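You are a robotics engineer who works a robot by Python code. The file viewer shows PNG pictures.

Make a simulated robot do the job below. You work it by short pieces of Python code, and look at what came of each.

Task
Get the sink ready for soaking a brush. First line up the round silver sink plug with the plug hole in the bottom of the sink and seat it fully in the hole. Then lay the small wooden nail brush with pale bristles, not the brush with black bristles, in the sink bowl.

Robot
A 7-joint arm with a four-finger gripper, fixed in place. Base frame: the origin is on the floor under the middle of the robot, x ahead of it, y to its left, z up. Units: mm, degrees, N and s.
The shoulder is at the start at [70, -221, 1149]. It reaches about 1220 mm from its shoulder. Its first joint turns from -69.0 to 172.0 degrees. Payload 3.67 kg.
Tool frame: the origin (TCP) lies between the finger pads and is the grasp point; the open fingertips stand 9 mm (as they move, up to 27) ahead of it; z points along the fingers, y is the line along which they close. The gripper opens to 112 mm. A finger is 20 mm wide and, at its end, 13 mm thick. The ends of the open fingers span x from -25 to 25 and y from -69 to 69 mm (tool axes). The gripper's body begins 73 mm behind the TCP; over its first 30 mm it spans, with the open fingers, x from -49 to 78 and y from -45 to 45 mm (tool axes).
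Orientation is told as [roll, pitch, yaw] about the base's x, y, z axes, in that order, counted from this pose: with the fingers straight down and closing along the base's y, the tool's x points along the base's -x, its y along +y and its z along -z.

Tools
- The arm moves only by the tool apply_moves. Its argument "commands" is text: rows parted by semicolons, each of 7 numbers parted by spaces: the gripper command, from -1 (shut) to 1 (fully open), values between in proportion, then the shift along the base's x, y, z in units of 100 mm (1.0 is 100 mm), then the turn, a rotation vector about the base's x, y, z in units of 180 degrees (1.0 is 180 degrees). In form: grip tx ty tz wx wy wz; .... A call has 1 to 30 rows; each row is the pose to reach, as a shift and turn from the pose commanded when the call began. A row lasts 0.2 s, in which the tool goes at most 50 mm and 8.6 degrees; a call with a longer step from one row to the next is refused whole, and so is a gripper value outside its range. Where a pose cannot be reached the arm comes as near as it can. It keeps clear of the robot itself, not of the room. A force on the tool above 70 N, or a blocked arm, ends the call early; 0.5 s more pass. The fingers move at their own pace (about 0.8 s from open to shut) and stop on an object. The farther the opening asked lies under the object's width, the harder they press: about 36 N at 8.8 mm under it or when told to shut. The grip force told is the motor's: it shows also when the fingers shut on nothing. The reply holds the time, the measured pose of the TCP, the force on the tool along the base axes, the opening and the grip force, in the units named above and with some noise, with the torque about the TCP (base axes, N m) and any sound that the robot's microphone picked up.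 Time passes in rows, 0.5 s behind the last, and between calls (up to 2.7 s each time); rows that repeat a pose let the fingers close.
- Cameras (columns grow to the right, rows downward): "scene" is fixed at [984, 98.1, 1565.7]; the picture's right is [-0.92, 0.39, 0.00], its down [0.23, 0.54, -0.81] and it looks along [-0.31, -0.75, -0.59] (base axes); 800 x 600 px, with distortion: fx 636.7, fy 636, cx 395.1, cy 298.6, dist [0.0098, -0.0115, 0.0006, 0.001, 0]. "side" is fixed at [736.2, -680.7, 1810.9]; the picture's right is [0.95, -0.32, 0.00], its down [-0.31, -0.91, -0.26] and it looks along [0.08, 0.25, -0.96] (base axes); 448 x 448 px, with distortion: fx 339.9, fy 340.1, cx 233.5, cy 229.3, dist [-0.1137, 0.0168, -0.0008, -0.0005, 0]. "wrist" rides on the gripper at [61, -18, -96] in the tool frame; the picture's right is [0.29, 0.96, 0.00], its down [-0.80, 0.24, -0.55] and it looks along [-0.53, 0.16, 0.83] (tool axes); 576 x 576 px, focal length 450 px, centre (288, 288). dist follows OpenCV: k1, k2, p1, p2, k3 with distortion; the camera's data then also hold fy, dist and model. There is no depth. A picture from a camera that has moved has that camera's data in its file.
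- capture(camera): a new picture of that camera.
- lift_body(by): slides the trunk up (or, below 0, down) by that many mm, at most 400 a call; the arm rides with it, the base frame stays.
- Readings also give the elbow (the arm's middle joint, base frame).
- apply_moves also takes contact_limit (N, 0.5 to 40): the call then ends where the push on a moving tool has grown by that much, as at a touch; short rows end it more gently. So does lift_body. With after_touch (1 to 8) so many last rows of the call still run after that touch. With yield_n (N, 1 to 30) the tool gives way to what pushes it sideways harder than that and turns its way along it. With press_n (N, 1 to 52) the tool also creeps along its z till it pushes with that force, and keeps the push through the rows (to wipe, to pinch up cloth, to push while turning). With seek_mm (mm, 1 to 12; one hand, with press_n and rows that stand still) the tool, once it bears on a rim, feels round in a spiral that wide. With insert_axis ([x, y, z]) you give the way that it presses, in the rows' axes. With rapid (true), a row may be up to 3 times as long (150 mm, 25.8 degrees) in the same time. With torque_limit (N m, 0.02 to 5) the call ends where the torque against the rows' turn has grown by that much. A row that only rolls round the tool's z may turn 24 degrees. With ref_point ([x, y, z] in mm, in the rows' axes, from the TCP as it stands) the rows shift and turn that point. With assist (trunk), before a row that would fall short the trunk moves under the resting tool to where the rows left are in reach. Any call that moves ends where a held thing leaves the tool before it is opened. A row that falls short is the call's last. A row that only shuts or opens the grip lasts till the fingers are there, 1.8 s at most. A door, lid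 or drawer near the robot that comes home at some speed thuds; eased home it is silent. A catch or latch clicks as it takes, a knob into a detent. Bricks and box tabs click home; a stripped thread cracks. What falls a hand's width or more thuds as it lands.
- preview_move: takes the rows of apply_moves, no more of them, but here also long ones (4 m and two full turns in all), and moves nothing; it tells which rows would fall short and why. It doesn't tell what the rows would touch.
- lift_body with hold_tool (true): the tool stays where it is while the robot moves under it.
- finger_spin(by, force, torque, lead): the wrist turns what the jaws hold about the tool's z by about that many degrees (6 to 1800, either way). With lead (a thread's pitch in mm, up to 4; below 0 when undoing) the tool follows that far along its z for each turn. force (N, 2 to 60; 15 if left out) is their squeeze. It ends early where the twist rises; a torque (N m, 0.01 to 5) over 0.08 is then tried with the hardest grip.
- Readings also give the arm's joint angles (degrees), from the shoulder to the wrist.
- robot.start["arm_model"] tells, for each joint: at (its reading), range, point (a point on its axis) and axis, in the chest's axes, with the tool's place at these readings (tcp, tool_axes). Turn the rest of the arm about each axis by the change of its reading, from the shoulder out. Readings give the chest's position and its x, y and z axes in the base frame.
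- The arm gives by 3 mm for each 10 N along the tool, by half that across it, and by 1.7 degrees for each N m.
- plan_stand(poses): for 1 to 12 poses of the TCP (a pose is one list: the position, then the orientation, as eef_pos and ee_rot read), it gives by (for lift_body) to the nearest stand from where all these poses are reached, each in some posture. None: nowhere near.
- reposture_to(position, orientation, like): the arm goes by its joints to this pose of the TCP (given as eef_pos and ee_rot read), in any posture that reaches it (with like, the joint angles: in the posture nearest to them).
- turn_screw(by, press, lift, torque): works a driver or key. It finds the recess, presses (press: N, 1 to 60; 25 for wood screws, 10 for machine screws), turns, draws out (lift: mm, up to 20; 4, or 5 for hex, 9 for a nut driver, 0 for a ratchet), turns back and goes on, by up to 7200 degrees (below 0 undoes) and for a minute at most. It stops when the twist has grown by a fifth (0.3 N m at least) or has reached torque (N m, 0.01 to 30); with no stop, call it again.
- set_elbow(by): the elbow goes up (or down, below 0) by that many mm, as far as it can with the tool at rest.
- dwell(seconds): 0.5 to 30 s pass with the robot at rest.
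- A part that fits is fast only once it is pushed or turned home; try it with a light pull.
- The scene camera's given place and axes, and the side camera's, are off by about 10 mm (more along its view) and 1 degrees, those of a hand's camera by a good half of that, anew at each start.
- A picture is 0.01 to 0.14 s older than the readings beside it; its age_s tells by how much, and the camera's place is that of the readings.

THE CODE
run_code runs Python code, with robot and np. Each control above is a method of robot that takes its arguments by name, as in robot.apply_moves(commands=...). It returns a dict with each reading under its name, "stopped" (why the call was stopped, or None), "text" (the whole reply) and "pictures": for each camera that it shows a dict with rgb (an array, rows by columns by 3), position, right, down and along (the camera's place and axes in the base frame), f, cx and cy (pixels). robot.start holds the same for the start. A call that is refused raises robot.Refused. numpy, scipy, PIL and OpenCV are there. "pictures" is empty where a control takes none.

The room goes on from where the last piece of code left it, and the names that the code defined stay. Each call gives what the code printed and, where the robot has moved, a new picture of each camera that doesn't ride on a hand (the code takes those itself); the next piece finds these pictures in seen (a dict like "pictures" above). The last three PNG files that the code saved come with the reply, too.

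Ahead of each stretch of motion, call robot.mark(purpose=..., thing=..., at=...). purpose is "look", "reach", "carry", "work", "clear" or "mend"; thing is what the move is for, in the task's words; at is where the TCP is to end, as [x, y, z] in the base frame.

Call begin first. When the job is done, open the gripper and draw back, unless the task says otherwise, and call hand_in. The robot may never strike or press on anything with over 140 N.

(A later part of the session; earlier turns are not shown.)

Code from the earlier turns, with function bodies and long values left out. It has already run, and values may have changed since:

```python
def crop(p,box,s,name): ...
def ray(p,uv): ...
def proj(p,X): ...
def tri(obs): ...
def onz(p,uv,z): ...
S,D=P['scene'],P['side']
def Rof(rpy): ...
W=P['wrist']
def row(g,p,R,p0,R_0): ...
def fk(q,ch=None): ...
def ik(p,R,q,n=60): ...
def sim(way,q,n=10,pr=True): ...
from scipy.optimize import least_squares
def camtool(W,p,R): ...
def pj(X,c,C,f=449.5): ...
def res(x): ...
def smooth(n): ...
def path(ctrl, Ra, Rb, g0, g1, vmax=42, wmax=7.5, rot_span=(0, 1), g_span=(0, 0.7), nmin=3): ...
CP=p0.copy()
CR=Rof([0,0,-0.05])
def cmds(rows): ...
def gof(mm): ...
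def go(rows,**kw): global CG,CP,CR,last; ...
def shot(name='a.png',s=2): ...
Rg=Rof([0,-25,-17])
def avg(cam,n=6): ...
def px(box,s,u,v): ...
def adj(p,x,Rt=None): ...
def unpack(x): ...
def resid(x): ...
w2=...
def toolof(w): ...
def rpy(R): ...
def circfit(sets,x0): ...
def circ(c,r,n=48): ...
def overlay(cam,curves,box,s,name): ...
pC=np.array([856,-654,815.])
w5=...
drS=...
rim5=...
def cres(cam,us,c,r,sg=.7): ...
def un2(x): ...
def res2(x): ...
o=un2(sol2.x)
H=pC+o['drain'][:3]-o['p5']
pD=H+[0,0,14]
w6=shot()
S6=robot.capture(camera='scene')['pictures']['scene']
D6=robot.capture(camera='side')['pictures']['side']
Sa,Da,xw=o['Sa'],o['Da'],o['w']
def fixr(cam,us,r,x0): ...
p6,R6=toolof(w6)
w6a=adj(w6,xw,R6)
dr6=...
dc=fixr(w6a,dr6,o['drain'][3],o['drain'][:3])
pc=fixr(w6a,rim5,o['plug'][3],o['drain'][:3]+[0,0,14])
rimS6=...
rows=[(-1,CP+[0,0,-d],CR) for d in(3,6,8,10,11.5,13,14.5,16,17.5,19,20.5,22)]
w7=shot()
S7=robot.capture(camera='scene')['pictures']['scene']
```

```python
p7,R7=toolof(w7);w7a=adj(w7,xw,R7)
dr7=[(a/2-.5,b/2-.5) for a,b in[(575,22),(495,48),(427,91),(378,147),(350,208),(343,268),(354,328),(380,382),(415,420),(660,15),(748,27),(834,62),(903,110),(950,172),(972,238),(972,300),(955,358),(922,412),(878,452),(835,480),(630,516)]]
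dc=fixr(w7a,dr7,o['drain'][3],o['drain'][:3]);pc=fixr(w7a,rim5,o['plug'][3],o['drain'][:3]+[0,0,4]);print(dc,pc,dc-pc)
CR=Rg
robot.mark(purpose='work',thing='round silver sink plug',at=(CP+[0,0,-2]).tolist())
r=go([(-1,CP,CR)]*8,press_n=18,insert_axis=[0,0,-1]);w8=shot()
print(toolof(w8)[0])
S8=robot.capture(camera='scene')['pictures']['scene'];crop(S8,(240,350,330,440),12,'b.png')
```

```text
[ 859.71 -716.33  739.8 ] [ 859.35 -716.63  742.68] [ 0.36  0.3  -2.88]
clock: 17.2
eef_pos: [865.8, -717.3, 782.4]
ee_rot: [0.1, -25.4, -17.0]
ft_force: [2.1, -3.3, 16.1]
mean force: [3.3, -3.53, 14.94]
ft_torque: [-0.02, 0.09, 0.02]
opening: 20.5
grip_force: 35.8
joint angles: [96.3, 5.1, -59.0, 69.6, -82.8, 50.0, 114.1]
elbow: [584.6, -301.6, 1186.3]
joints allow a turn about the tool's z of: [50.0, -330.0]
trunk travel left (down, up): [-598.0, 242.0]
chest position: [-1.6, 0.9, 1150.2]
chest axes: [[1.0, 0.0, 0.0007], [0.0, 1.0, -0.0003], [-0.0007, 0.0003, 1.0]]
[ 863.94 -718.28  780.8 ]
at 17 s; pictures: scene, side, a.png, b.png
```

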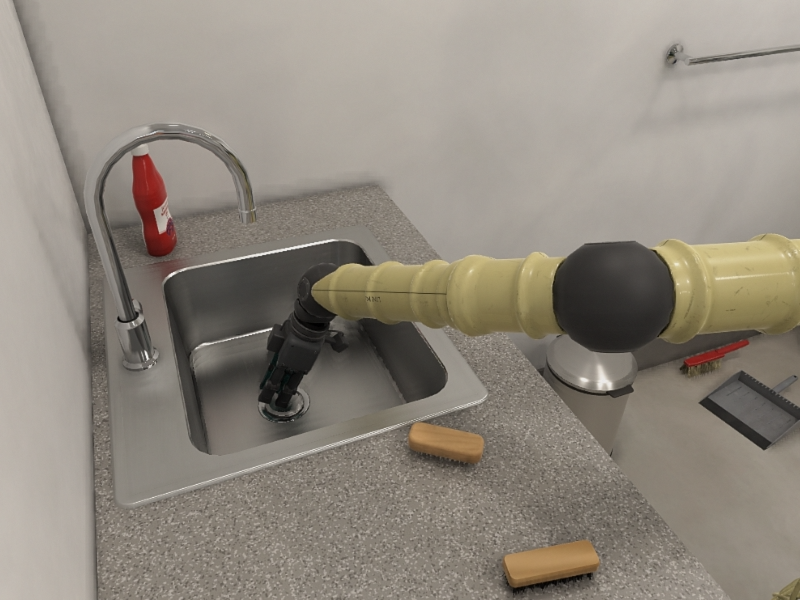

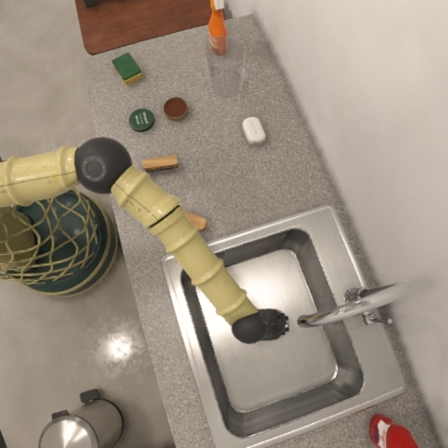

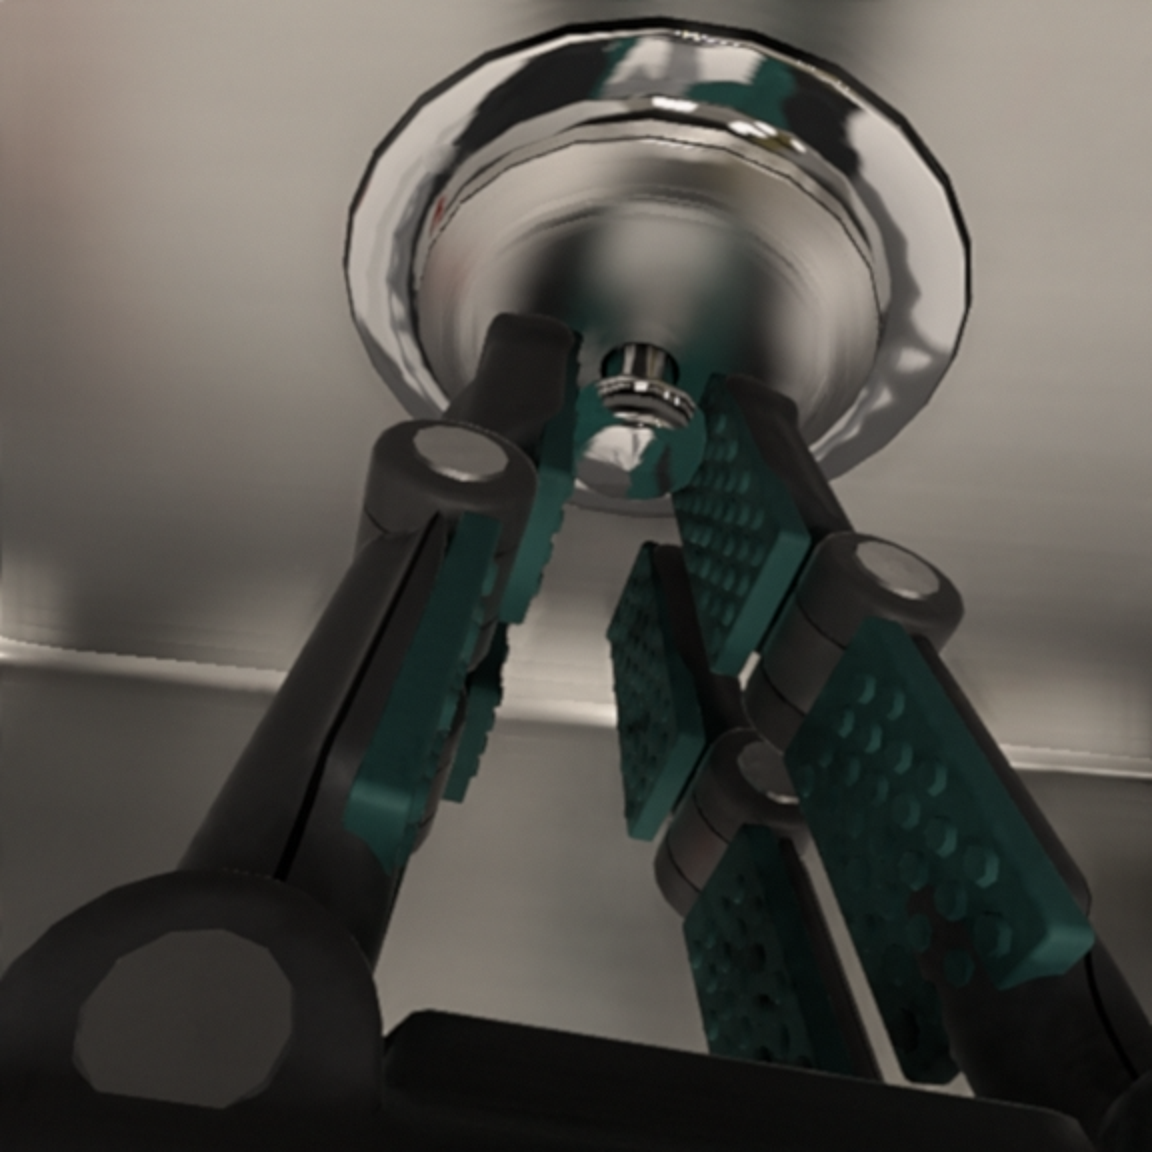

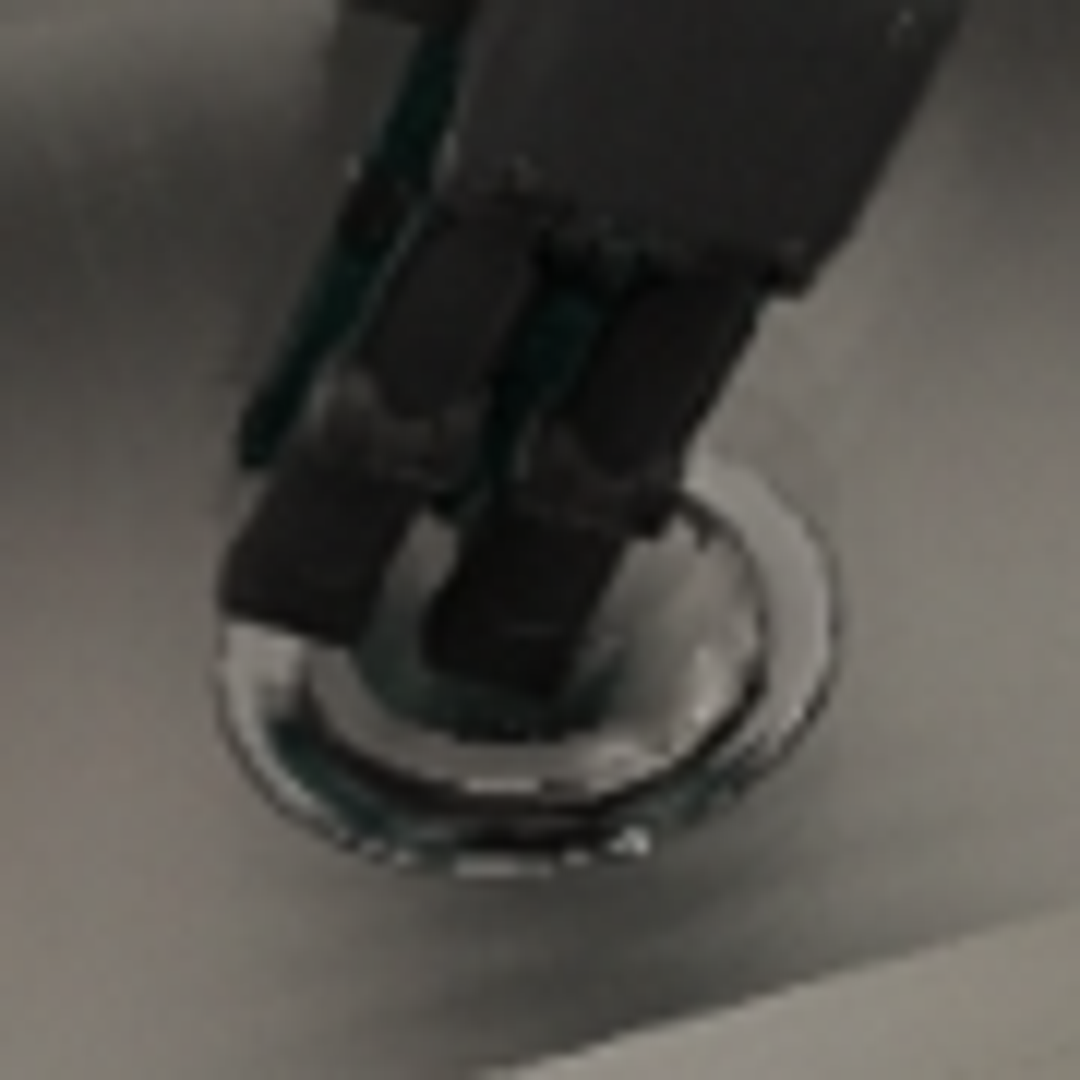

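```python
crop(w5,(200,45,450,175),6,'a.png')
crop(w8,(165,0,495,200),5,'b.png')
crop(w2,(220,15,430,135),7,'c.png')
```

```text
at 17 s; pictures: a.png, b.png, c.png
```

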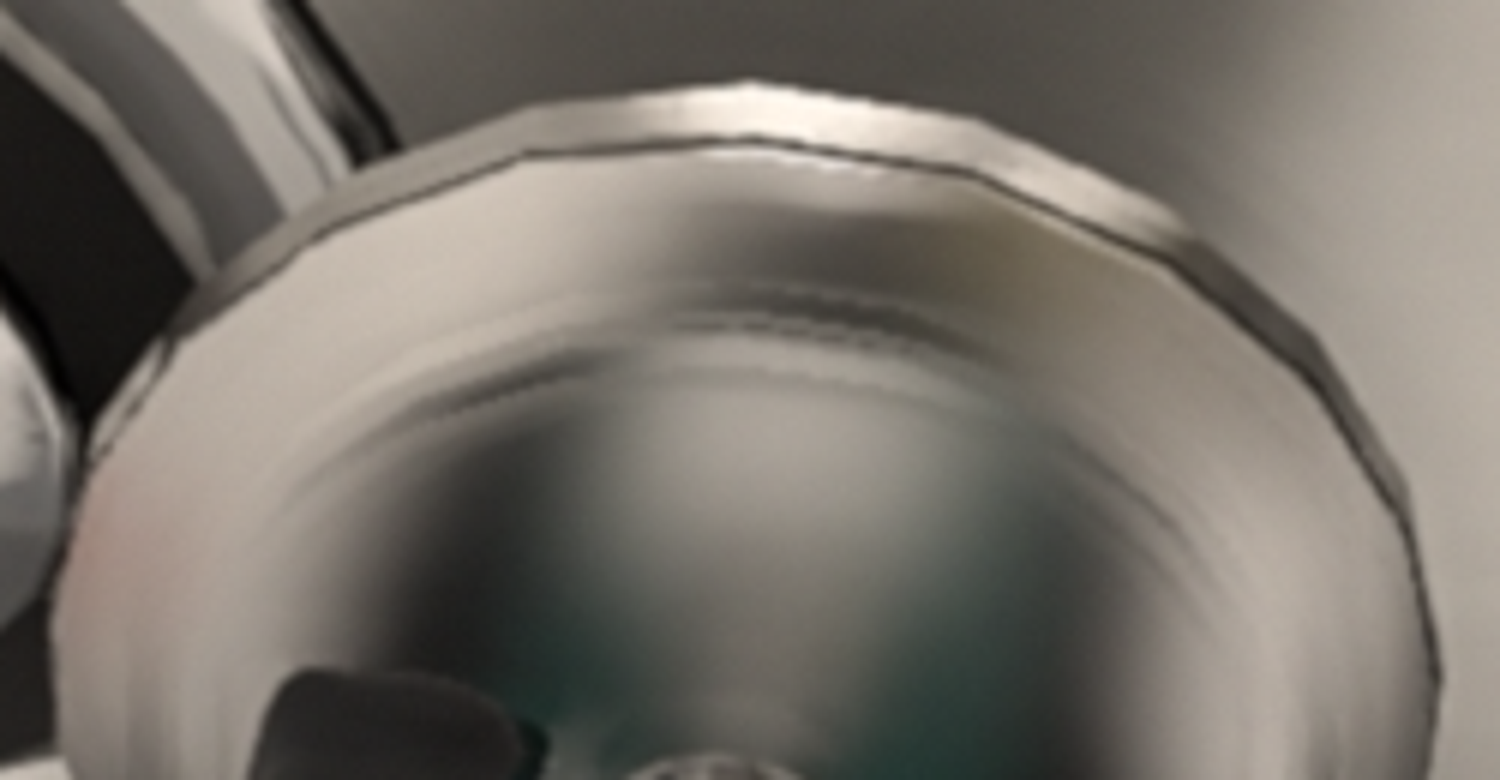

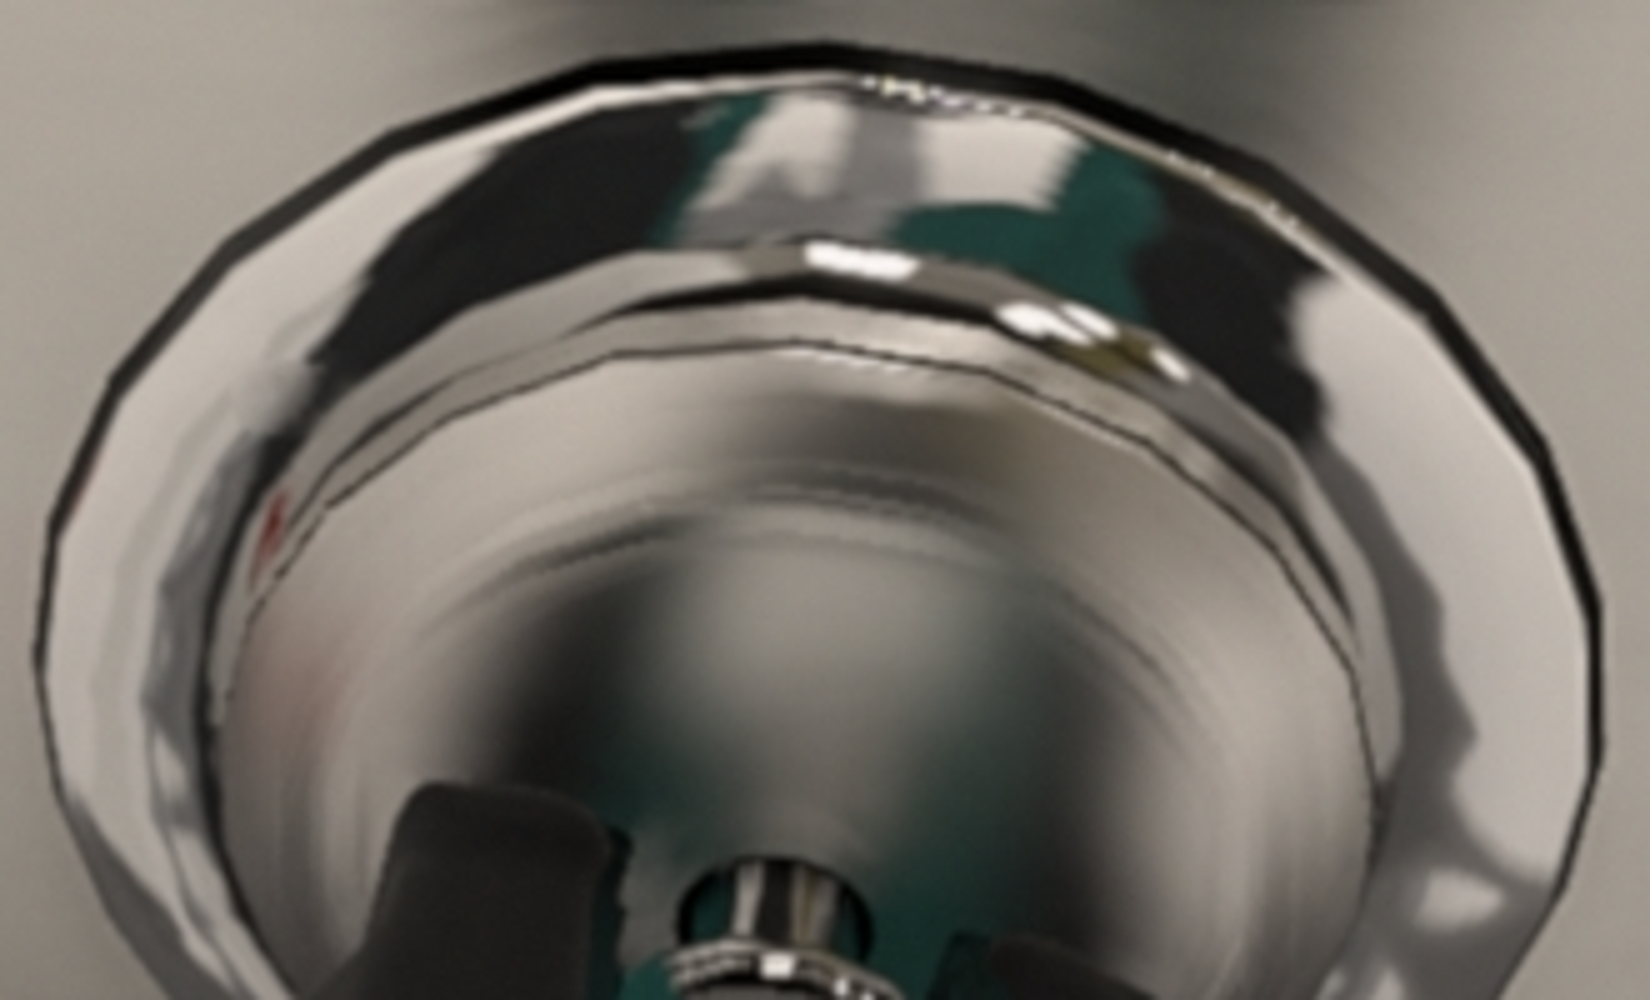

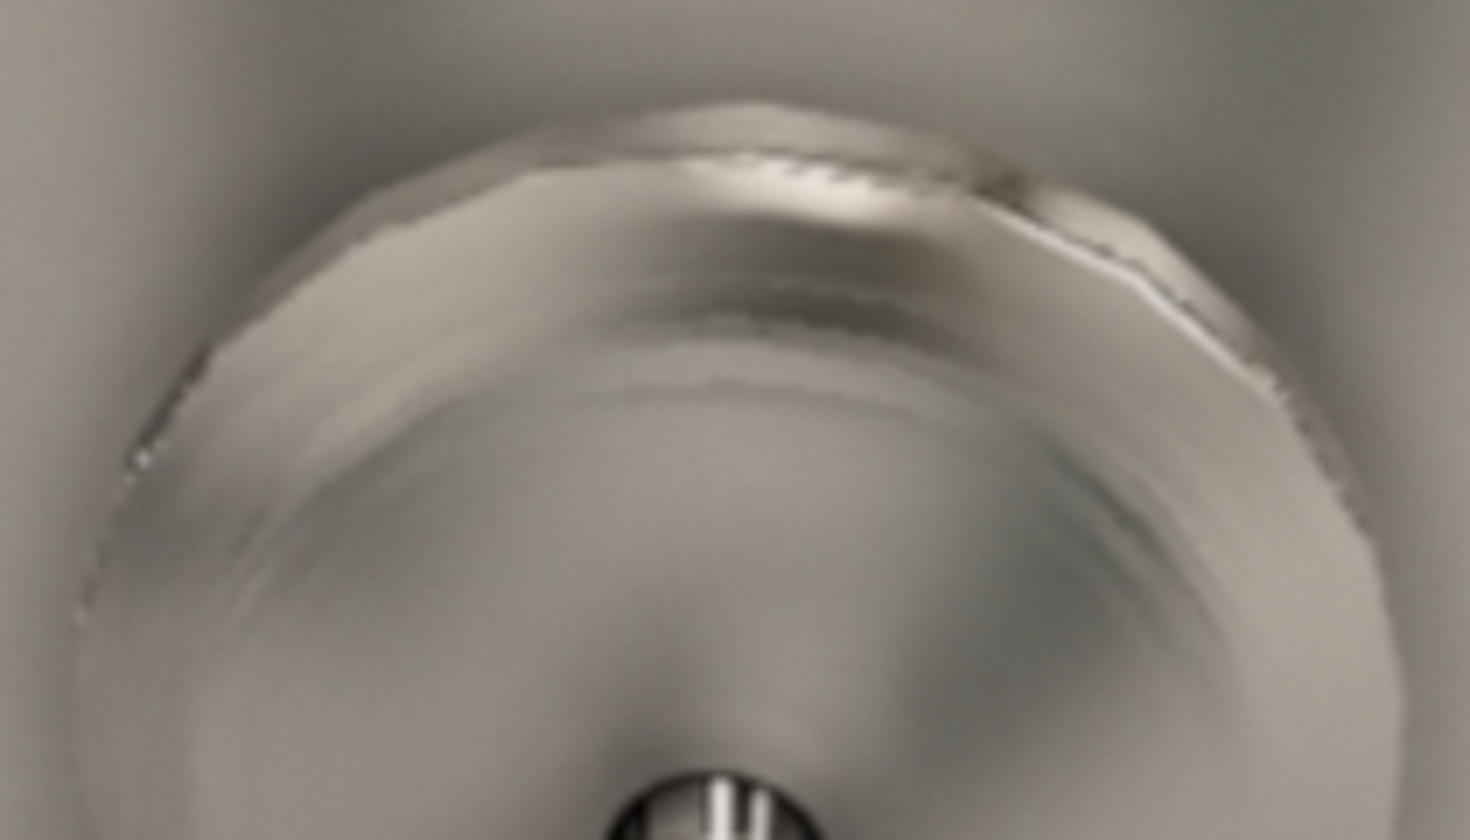

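```python
CR=Rg
robot.mark(purpose='work',thing='round silver sink plug',at=CP.tolist())
r=go([(-1,CP,CR)]*7,press_n=32,insert_axis=[0,0,-1]);w9=shot()
print(toolof(w9)[0])
crop(w9,(165,0,495,200),5,'b.png')
```

```text
clock: 18.8
eef_pos: [865.7, -717.2, 782.4]
ee_rot: [-0.2, -25.3, -17.0]
ft_force: [4.5, -4.9, 31.4]
mean force: [3.67, -4.48, 28.87]
ft_torque: [0.02, 0.05, 0.02]
opening: 20.5
grip_force: 35.7
joint angles: [96.1, 5.2, -59.0, 69.4, -82.7, 49.8, 114.1]
elbow: [583.7, -298.1, 1187.2]
joints allow a turn about the tool's z of: [50.0, -330.0]
trunk travel left (down, up): [-598.0, 242.0]
chest position: [-2.3, 1.5, 1150.2]
chest axes: [[1.0, 0.0, 0.0018], [0.0, 1.0, -0.0012], [-0.0018, 0.0012, 1.0]]
[ 863.9  -716.81  782.31]
at 19 s; pictures: scene, side, a.png, b.png
```

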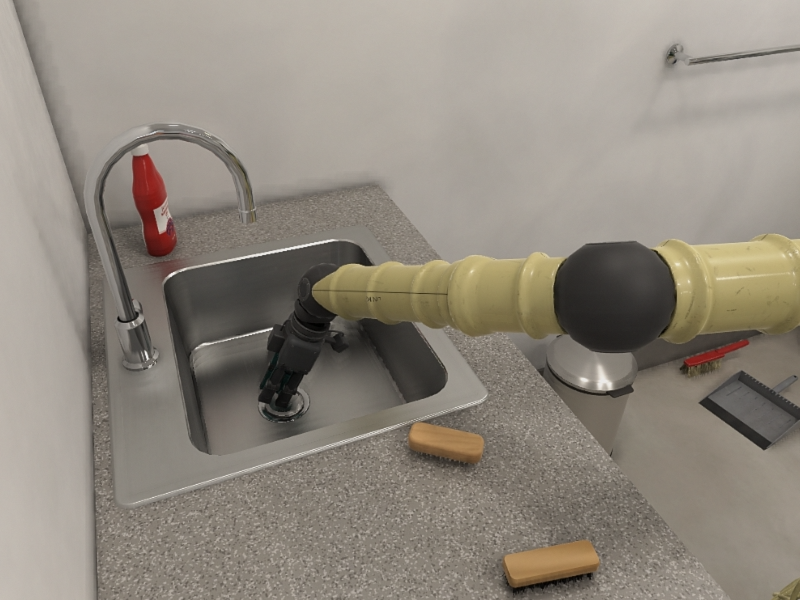

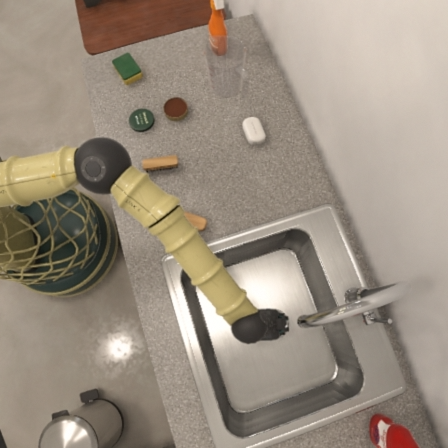

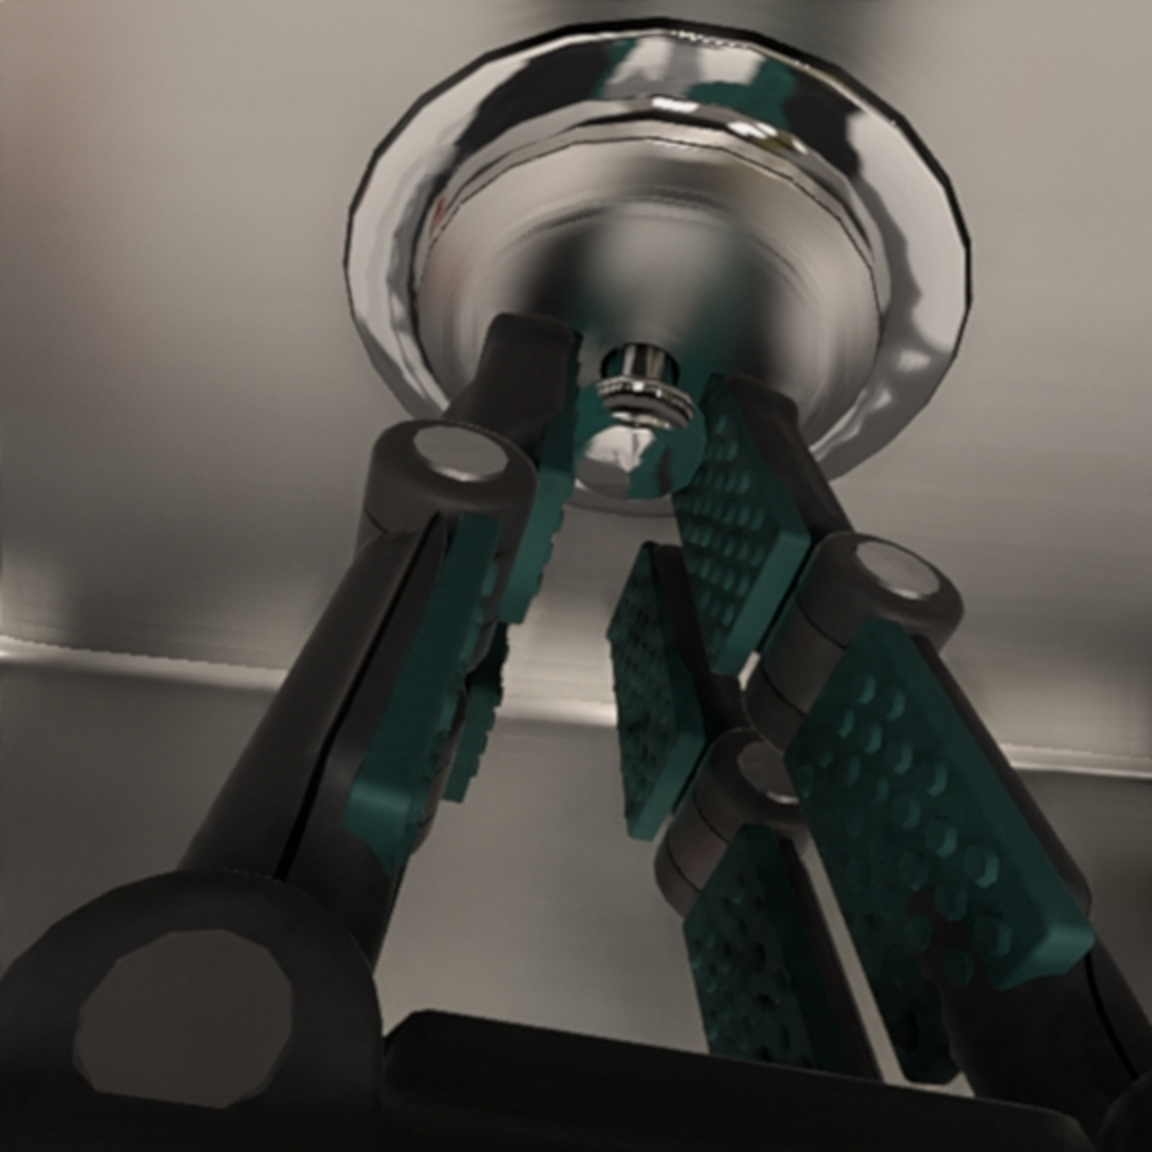

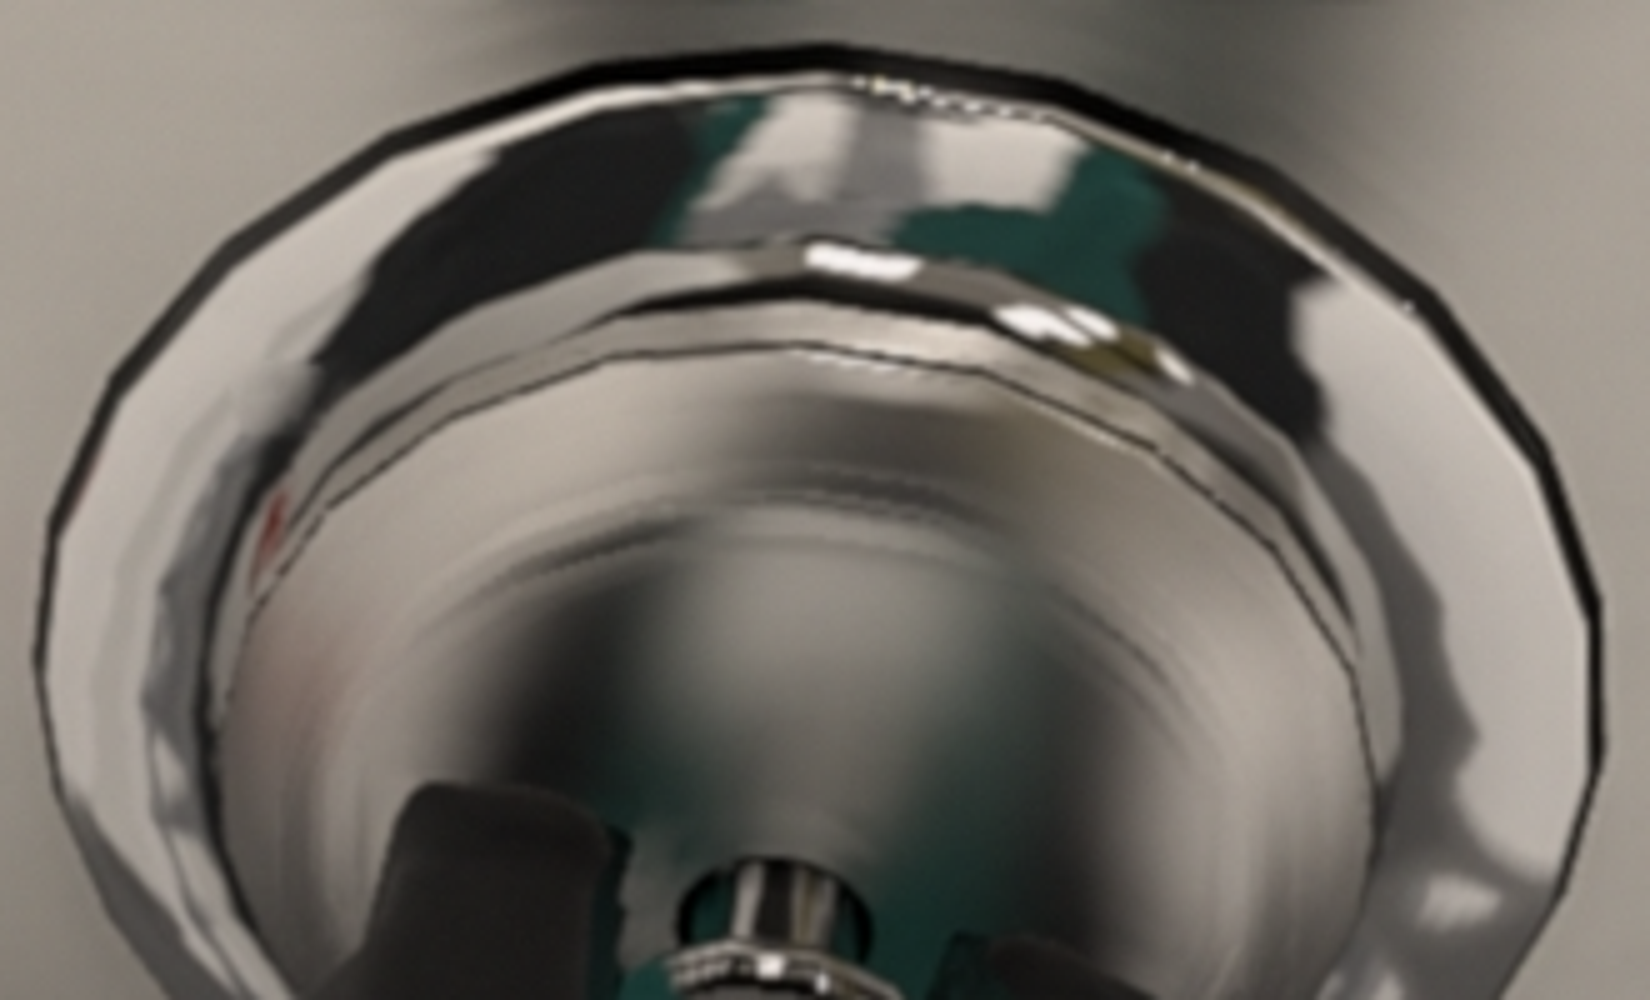

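```python
S9=avg('scene',8);S9a=dict(Sa);S9a['rgb']=S9['rgb']
dS=least_squares(lambda x:[np.linalg.norm(onz(Sa,u,739.5)[:2]-x[:2])-x[2] for u in drS],[858,-715,46]).x;print(dS)
overlay(S9a,[circ([*dS[:2],739.5],dS[2]),circ([*dS[:2],742.6],33.8),circ([*dS[:2],739],33.8,24)],(250,375,320,430),20,'a.png')
crop(S9a,(250,375,320,430),20,'b.png')
# polygon vertices in the wrist picture
p9,R9=toolof(w9);w9a=adj(w9,xw,R9)
ringv=[px((165,0),5,*a) for a in[(55,797),(32,660),(48,517),(110,378),(225,243),(388,133),(598,62),(828,41),(1060,77),(1268,160),(1435,290),(1548,440),(1603,597),(1608,748),(1570,890)]]
up=[px((165,0),5,*a) for a in[(325,512),(450,415),(613,357),(800,342),(985,372),(1148,447),(1275,548),(1352,665),(1378,790)]]
lo=[px((200,45),6,*a) for a in[(528,106),(752,80),(978,119),(1175,213),(1318,343),(1410,490)]]
def cf(us,z): 
    s=least_squares(lambda x:[np.linalg.norm(onz(w9a,u,z)[:2]-x[:2])-x[2] for u in us],[858,-715,40]);return s.x,np.abs(s.fun).max().round(2)
print('ring',cf(ringv,739.5),cf(dr7,739.5))
for z in(740,741,742,743,744,745):print(z,'up',cf(up+rim5,z),'lo',cf(lo,z-4))
```

```text
taken
[ 858.65 -715.03   46.31]
ring (array([ 858.2 , -714.81,   45.87]), np.float64(0.12)) (array([ 858.25, -714.89,   45.99]), np.float64(0.47))
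740 up (array([ 860.25, -715.23,   34.65]), np.float64(0.52)) lo (array([ 860.49, -715.34,   34.72]), np.float64(0.15))
741 up (array([ 859.29, -715.18,   34.32]), np.float64(0.51)) lo (array([ 859.57, -715.29,   34.39]), np.float64(0.15))
742 up (array([ 858.34, -715.12,   33.98]), np.float64(0.51)) lo (array([ 858.65, -715.24,   34.07]), np.float64(0.15))
743 up (array([ 857.38, -715.07,   33.64]), np.float64(0.5)) lo (array([ 857.72, -715.18,   33.74]), np.float64(0.14))
744 up (array([ 856.42, -715.01,   33.31]), np.float64(0.5)) lo (array([ 856.8 , -715.13,   33.42]), np.float64(0.14))
745 up (array([ 855.47, -714.96,   32.97]), np.float64(0.49)) lo (array([ 855.87, -715.07,   33.09]), np.float64(0.14))
at 19 s; pictures: a.png, b.png
```

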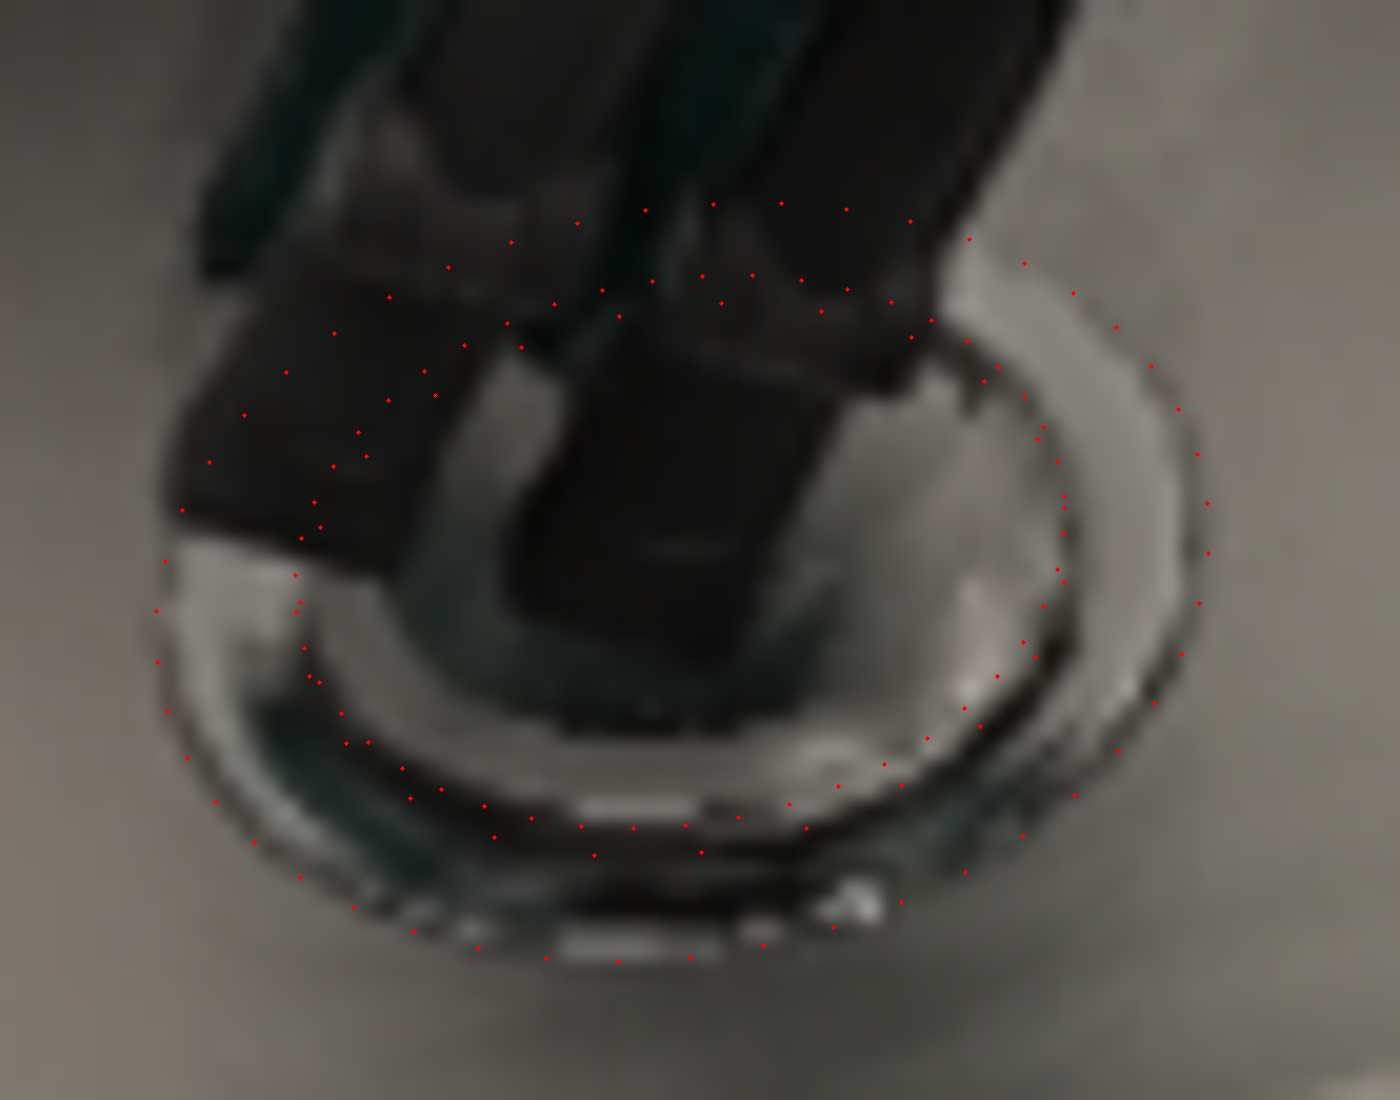

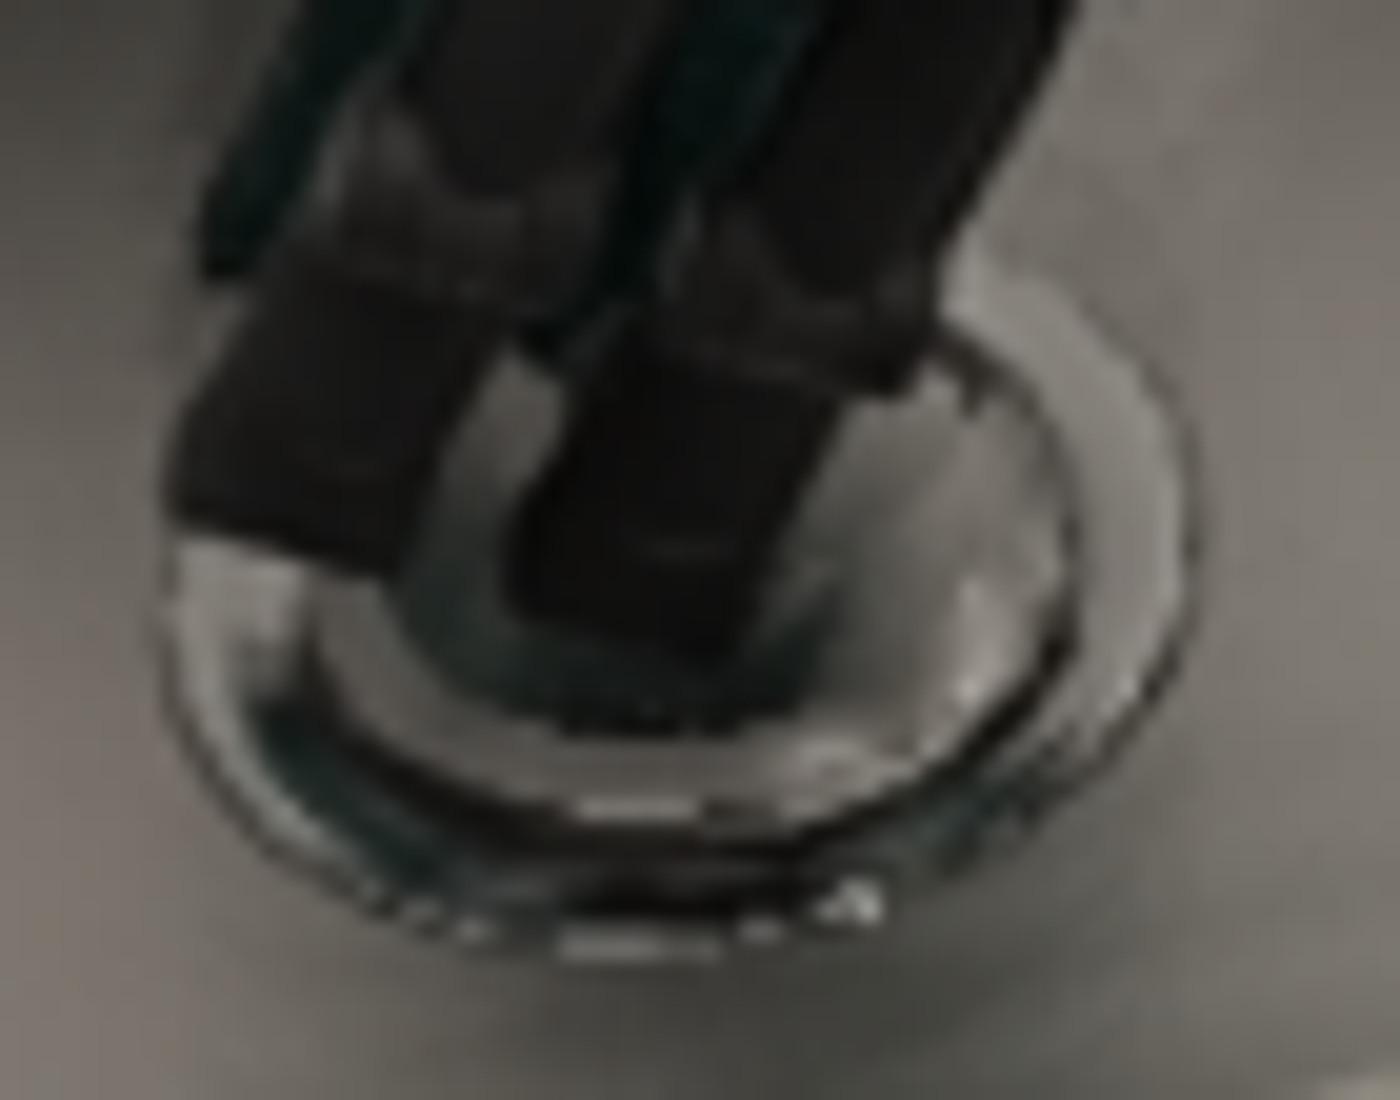

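```python
def woodmask(cam,box):
    a=cam['rgb'].astype(int);m=((a[...,0]-a[...,2])>60);mm=np.zeros_like(m);mm[box[1]:box[3],box[0]:box[2]]=m[box[1]:box[3],box[0]:box[2]];return mm
Wa=o['ws'][0]
ms=[(Sa,woodmask(S,(400,415,495,475))),(Da,woodmask(D,(165,203,213,236))),(Wa,woodmask(W,(350,390,452,460)))]
# visual hull of the wooden back
g=np.stack(np.meshgrid(np.arange(645,775,1.5),np.arange(-440,-325,1.5),np.arange(905,965,1.5),indexing='ij'),-1).reshape(-1,3)
ok=np.ones(len(g),bool)
for c,m in ms:
    u=proj(c,g).round().astype(int);ok&=m[np.clip(u[:,1],0,m.shape[0]-1),np.clip(u[:,0],0,m.shape[1]-1)]
V=g[ok];bc=V.mean(0);ev,evec=np.linalg.eigh(np.cov(V[:,:2].T));ax=evec[:,1]*np.sign(evec[0,1]);byaw=np.degrees(np.arctan2(ax[1],ax[0]))
print(bc,byaw)
for z in np.unique(V[:,2]):
    q=(V[V[:,2]==z,:2]-bc[:2])@np.array([ax,[-ax[1],ax[0]]]).T;print(z,q.min(0),q.max(0))
for a in[(205,590),(240,530),(650,395),(720,430),(375,1160),(935,990)]:print('rim',onz(Da,px((130,130),4,*a),911))
for a in[(265,630),(300,578),(610,478),(665,505),(400,1090)]:print('floor',onz(Da,px((130,130),4,*a),750))
```

```text
[ 710.76 -381.79  935.66] -37.233898889113725
912.5 [-20.39  -0.05] [21.6   1.71]
914.0 [-33.29  -1.82] [41.71  2.34]
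915.5 [-39.3   -3.06] [43.81  3.53]
917.0 [-40.5   -5.02] [43.81  5.01]
918.5 [-42.6   -6.65] [43.81  6.2 ]
920.0 [-42.6   -8.08] [43.81  7.73]
921.5 [-43.51 -10.13] [44.72  8.59]
923.0 [-43.79 -11.76] [45.3  9.5]
924.5 [-44.13 -13.86] [45.58 11.6 ]
926.0 [-44.7  -15.24] [45.63 12.8 ]
927.5 [-45.32 -16.58] [46.2  13.42]
929.0 [-45.56 -17.73] [46.2 14.9]
930.5 [-46.18 -18.11] [46.49 16.43]
932.0 [-45.9  -18.68] [47.97 17.29]
933.5 [-46.18 -18.92] [47.97 18.53]
935.0 [-46.8  -19.31] [47.97 19.72]
936.5 [-46.76 -19.35] [48.02 20.34]
938.0 [-46.23 -19.11] [48.02 20.97]
939.5 [-46.47 -18.02] [47.4  19.48]
941.0 [-46.47 -16.82] [47.4  19.77]
942.5 [-46.47 -15.05] [47.11 18.29]
944.0 [-45.9  -13.86] [46.78 16.86]
945.5 [-45.9  -12.52] [45.92 15.09]
947.0 [-45.9 -10.9] [45.92 12.89]
948.5 [-44.99  -9.56] [44.1  10.79]
950.0 [-44.99  -8.37] [42.91  9.55]
951.5 [-44.08  -6.98] [42.62  7.45]
953.0 [-43.17  -5.21] [40.23  5.34]
954.5 [-42.89  -4.16] [39.32  2.91]
956.0 [-40.79  -2.97] [35.12  1.52]
957.5 [-33.29  -1.39] [25.52 -0.44]
rim [ 645.15 -520.03  911.  ]
rim [ 678.75 -488.37  911.  ]
rim [ 974.41 -485.85  911.  ]
rim [1011.69 -524.44  911.  ]
rim [ 644.51 -891.68  911.  ]
rim [1011.57 -912.3   911.  ]
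floor [ 664.65 -535.55  750.  ]
floor [ 702.46 -505.03  750.  ]
floor [ 961.62 -505.51  750.  ]
floor [ 995.9  -540.06  750.  ]
floor [ 660.29 -888.36  750.  ]
at 19 s; pictures: none, as the robot has not moved
```

```python
CR=Rg;CP=np.array([865.6,-717.2,773.8])
robot.mark(purpose='clear',thing='round silver sink plug',at=[856,-713,822])
b=CP+[0,0,8.3]
rows=[(-1,CP+[0,0,4.5],CR),(-1,b,CR),(gof(46),b,CR),(gof(46),b+[-1,0,8],CR),(gof(48),b+[-4,1,22],CR),(gof(52),b+[-10,4,40],CR)]
r=go(rows);w10=shot()
print(CP,toolof(w10)[0],rpy(toolof(w10)[1]))
S10=robot.capture(camera='scene')['pictures']['scene'];crop(S10,(240,350,330,440),12,'b.png')
```

```text
clock: 20.8
eef_pos: [854.7, -712.9, 813.1]
ee_rot: [0.1, -24.7, -17.1]
ft_force: [-0.5, 0.3, 0.1]
ft_torque: [-0.06, -0.01, 0.01]
opening: 51.4
grip_force: 0.0
joint angles: [99.2, 3.6, -59.9, 73.2, -84.0, 51.4, 113.4]
elbow: [580.0, -286.3, 1211.1]
joints allow a turn about the tool's z of: [50.0, -290.0]
trunk travel left (down, up): [-598.0, 242.0]
chest position: [0.8, -0.3, 1149.2]
chest axes: [[1.0, -0.0001, -0.0006], [0.0001, 1.0, 0.0009], [0.0006, -0.0009, 1.0]]
[ 855.6 -713.2  822.1] [ 856.24 -713.43  813.25] [  0.05 -24.76 -17.02]
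at 21 s; pictures: scene, side, a.png, b.png
```

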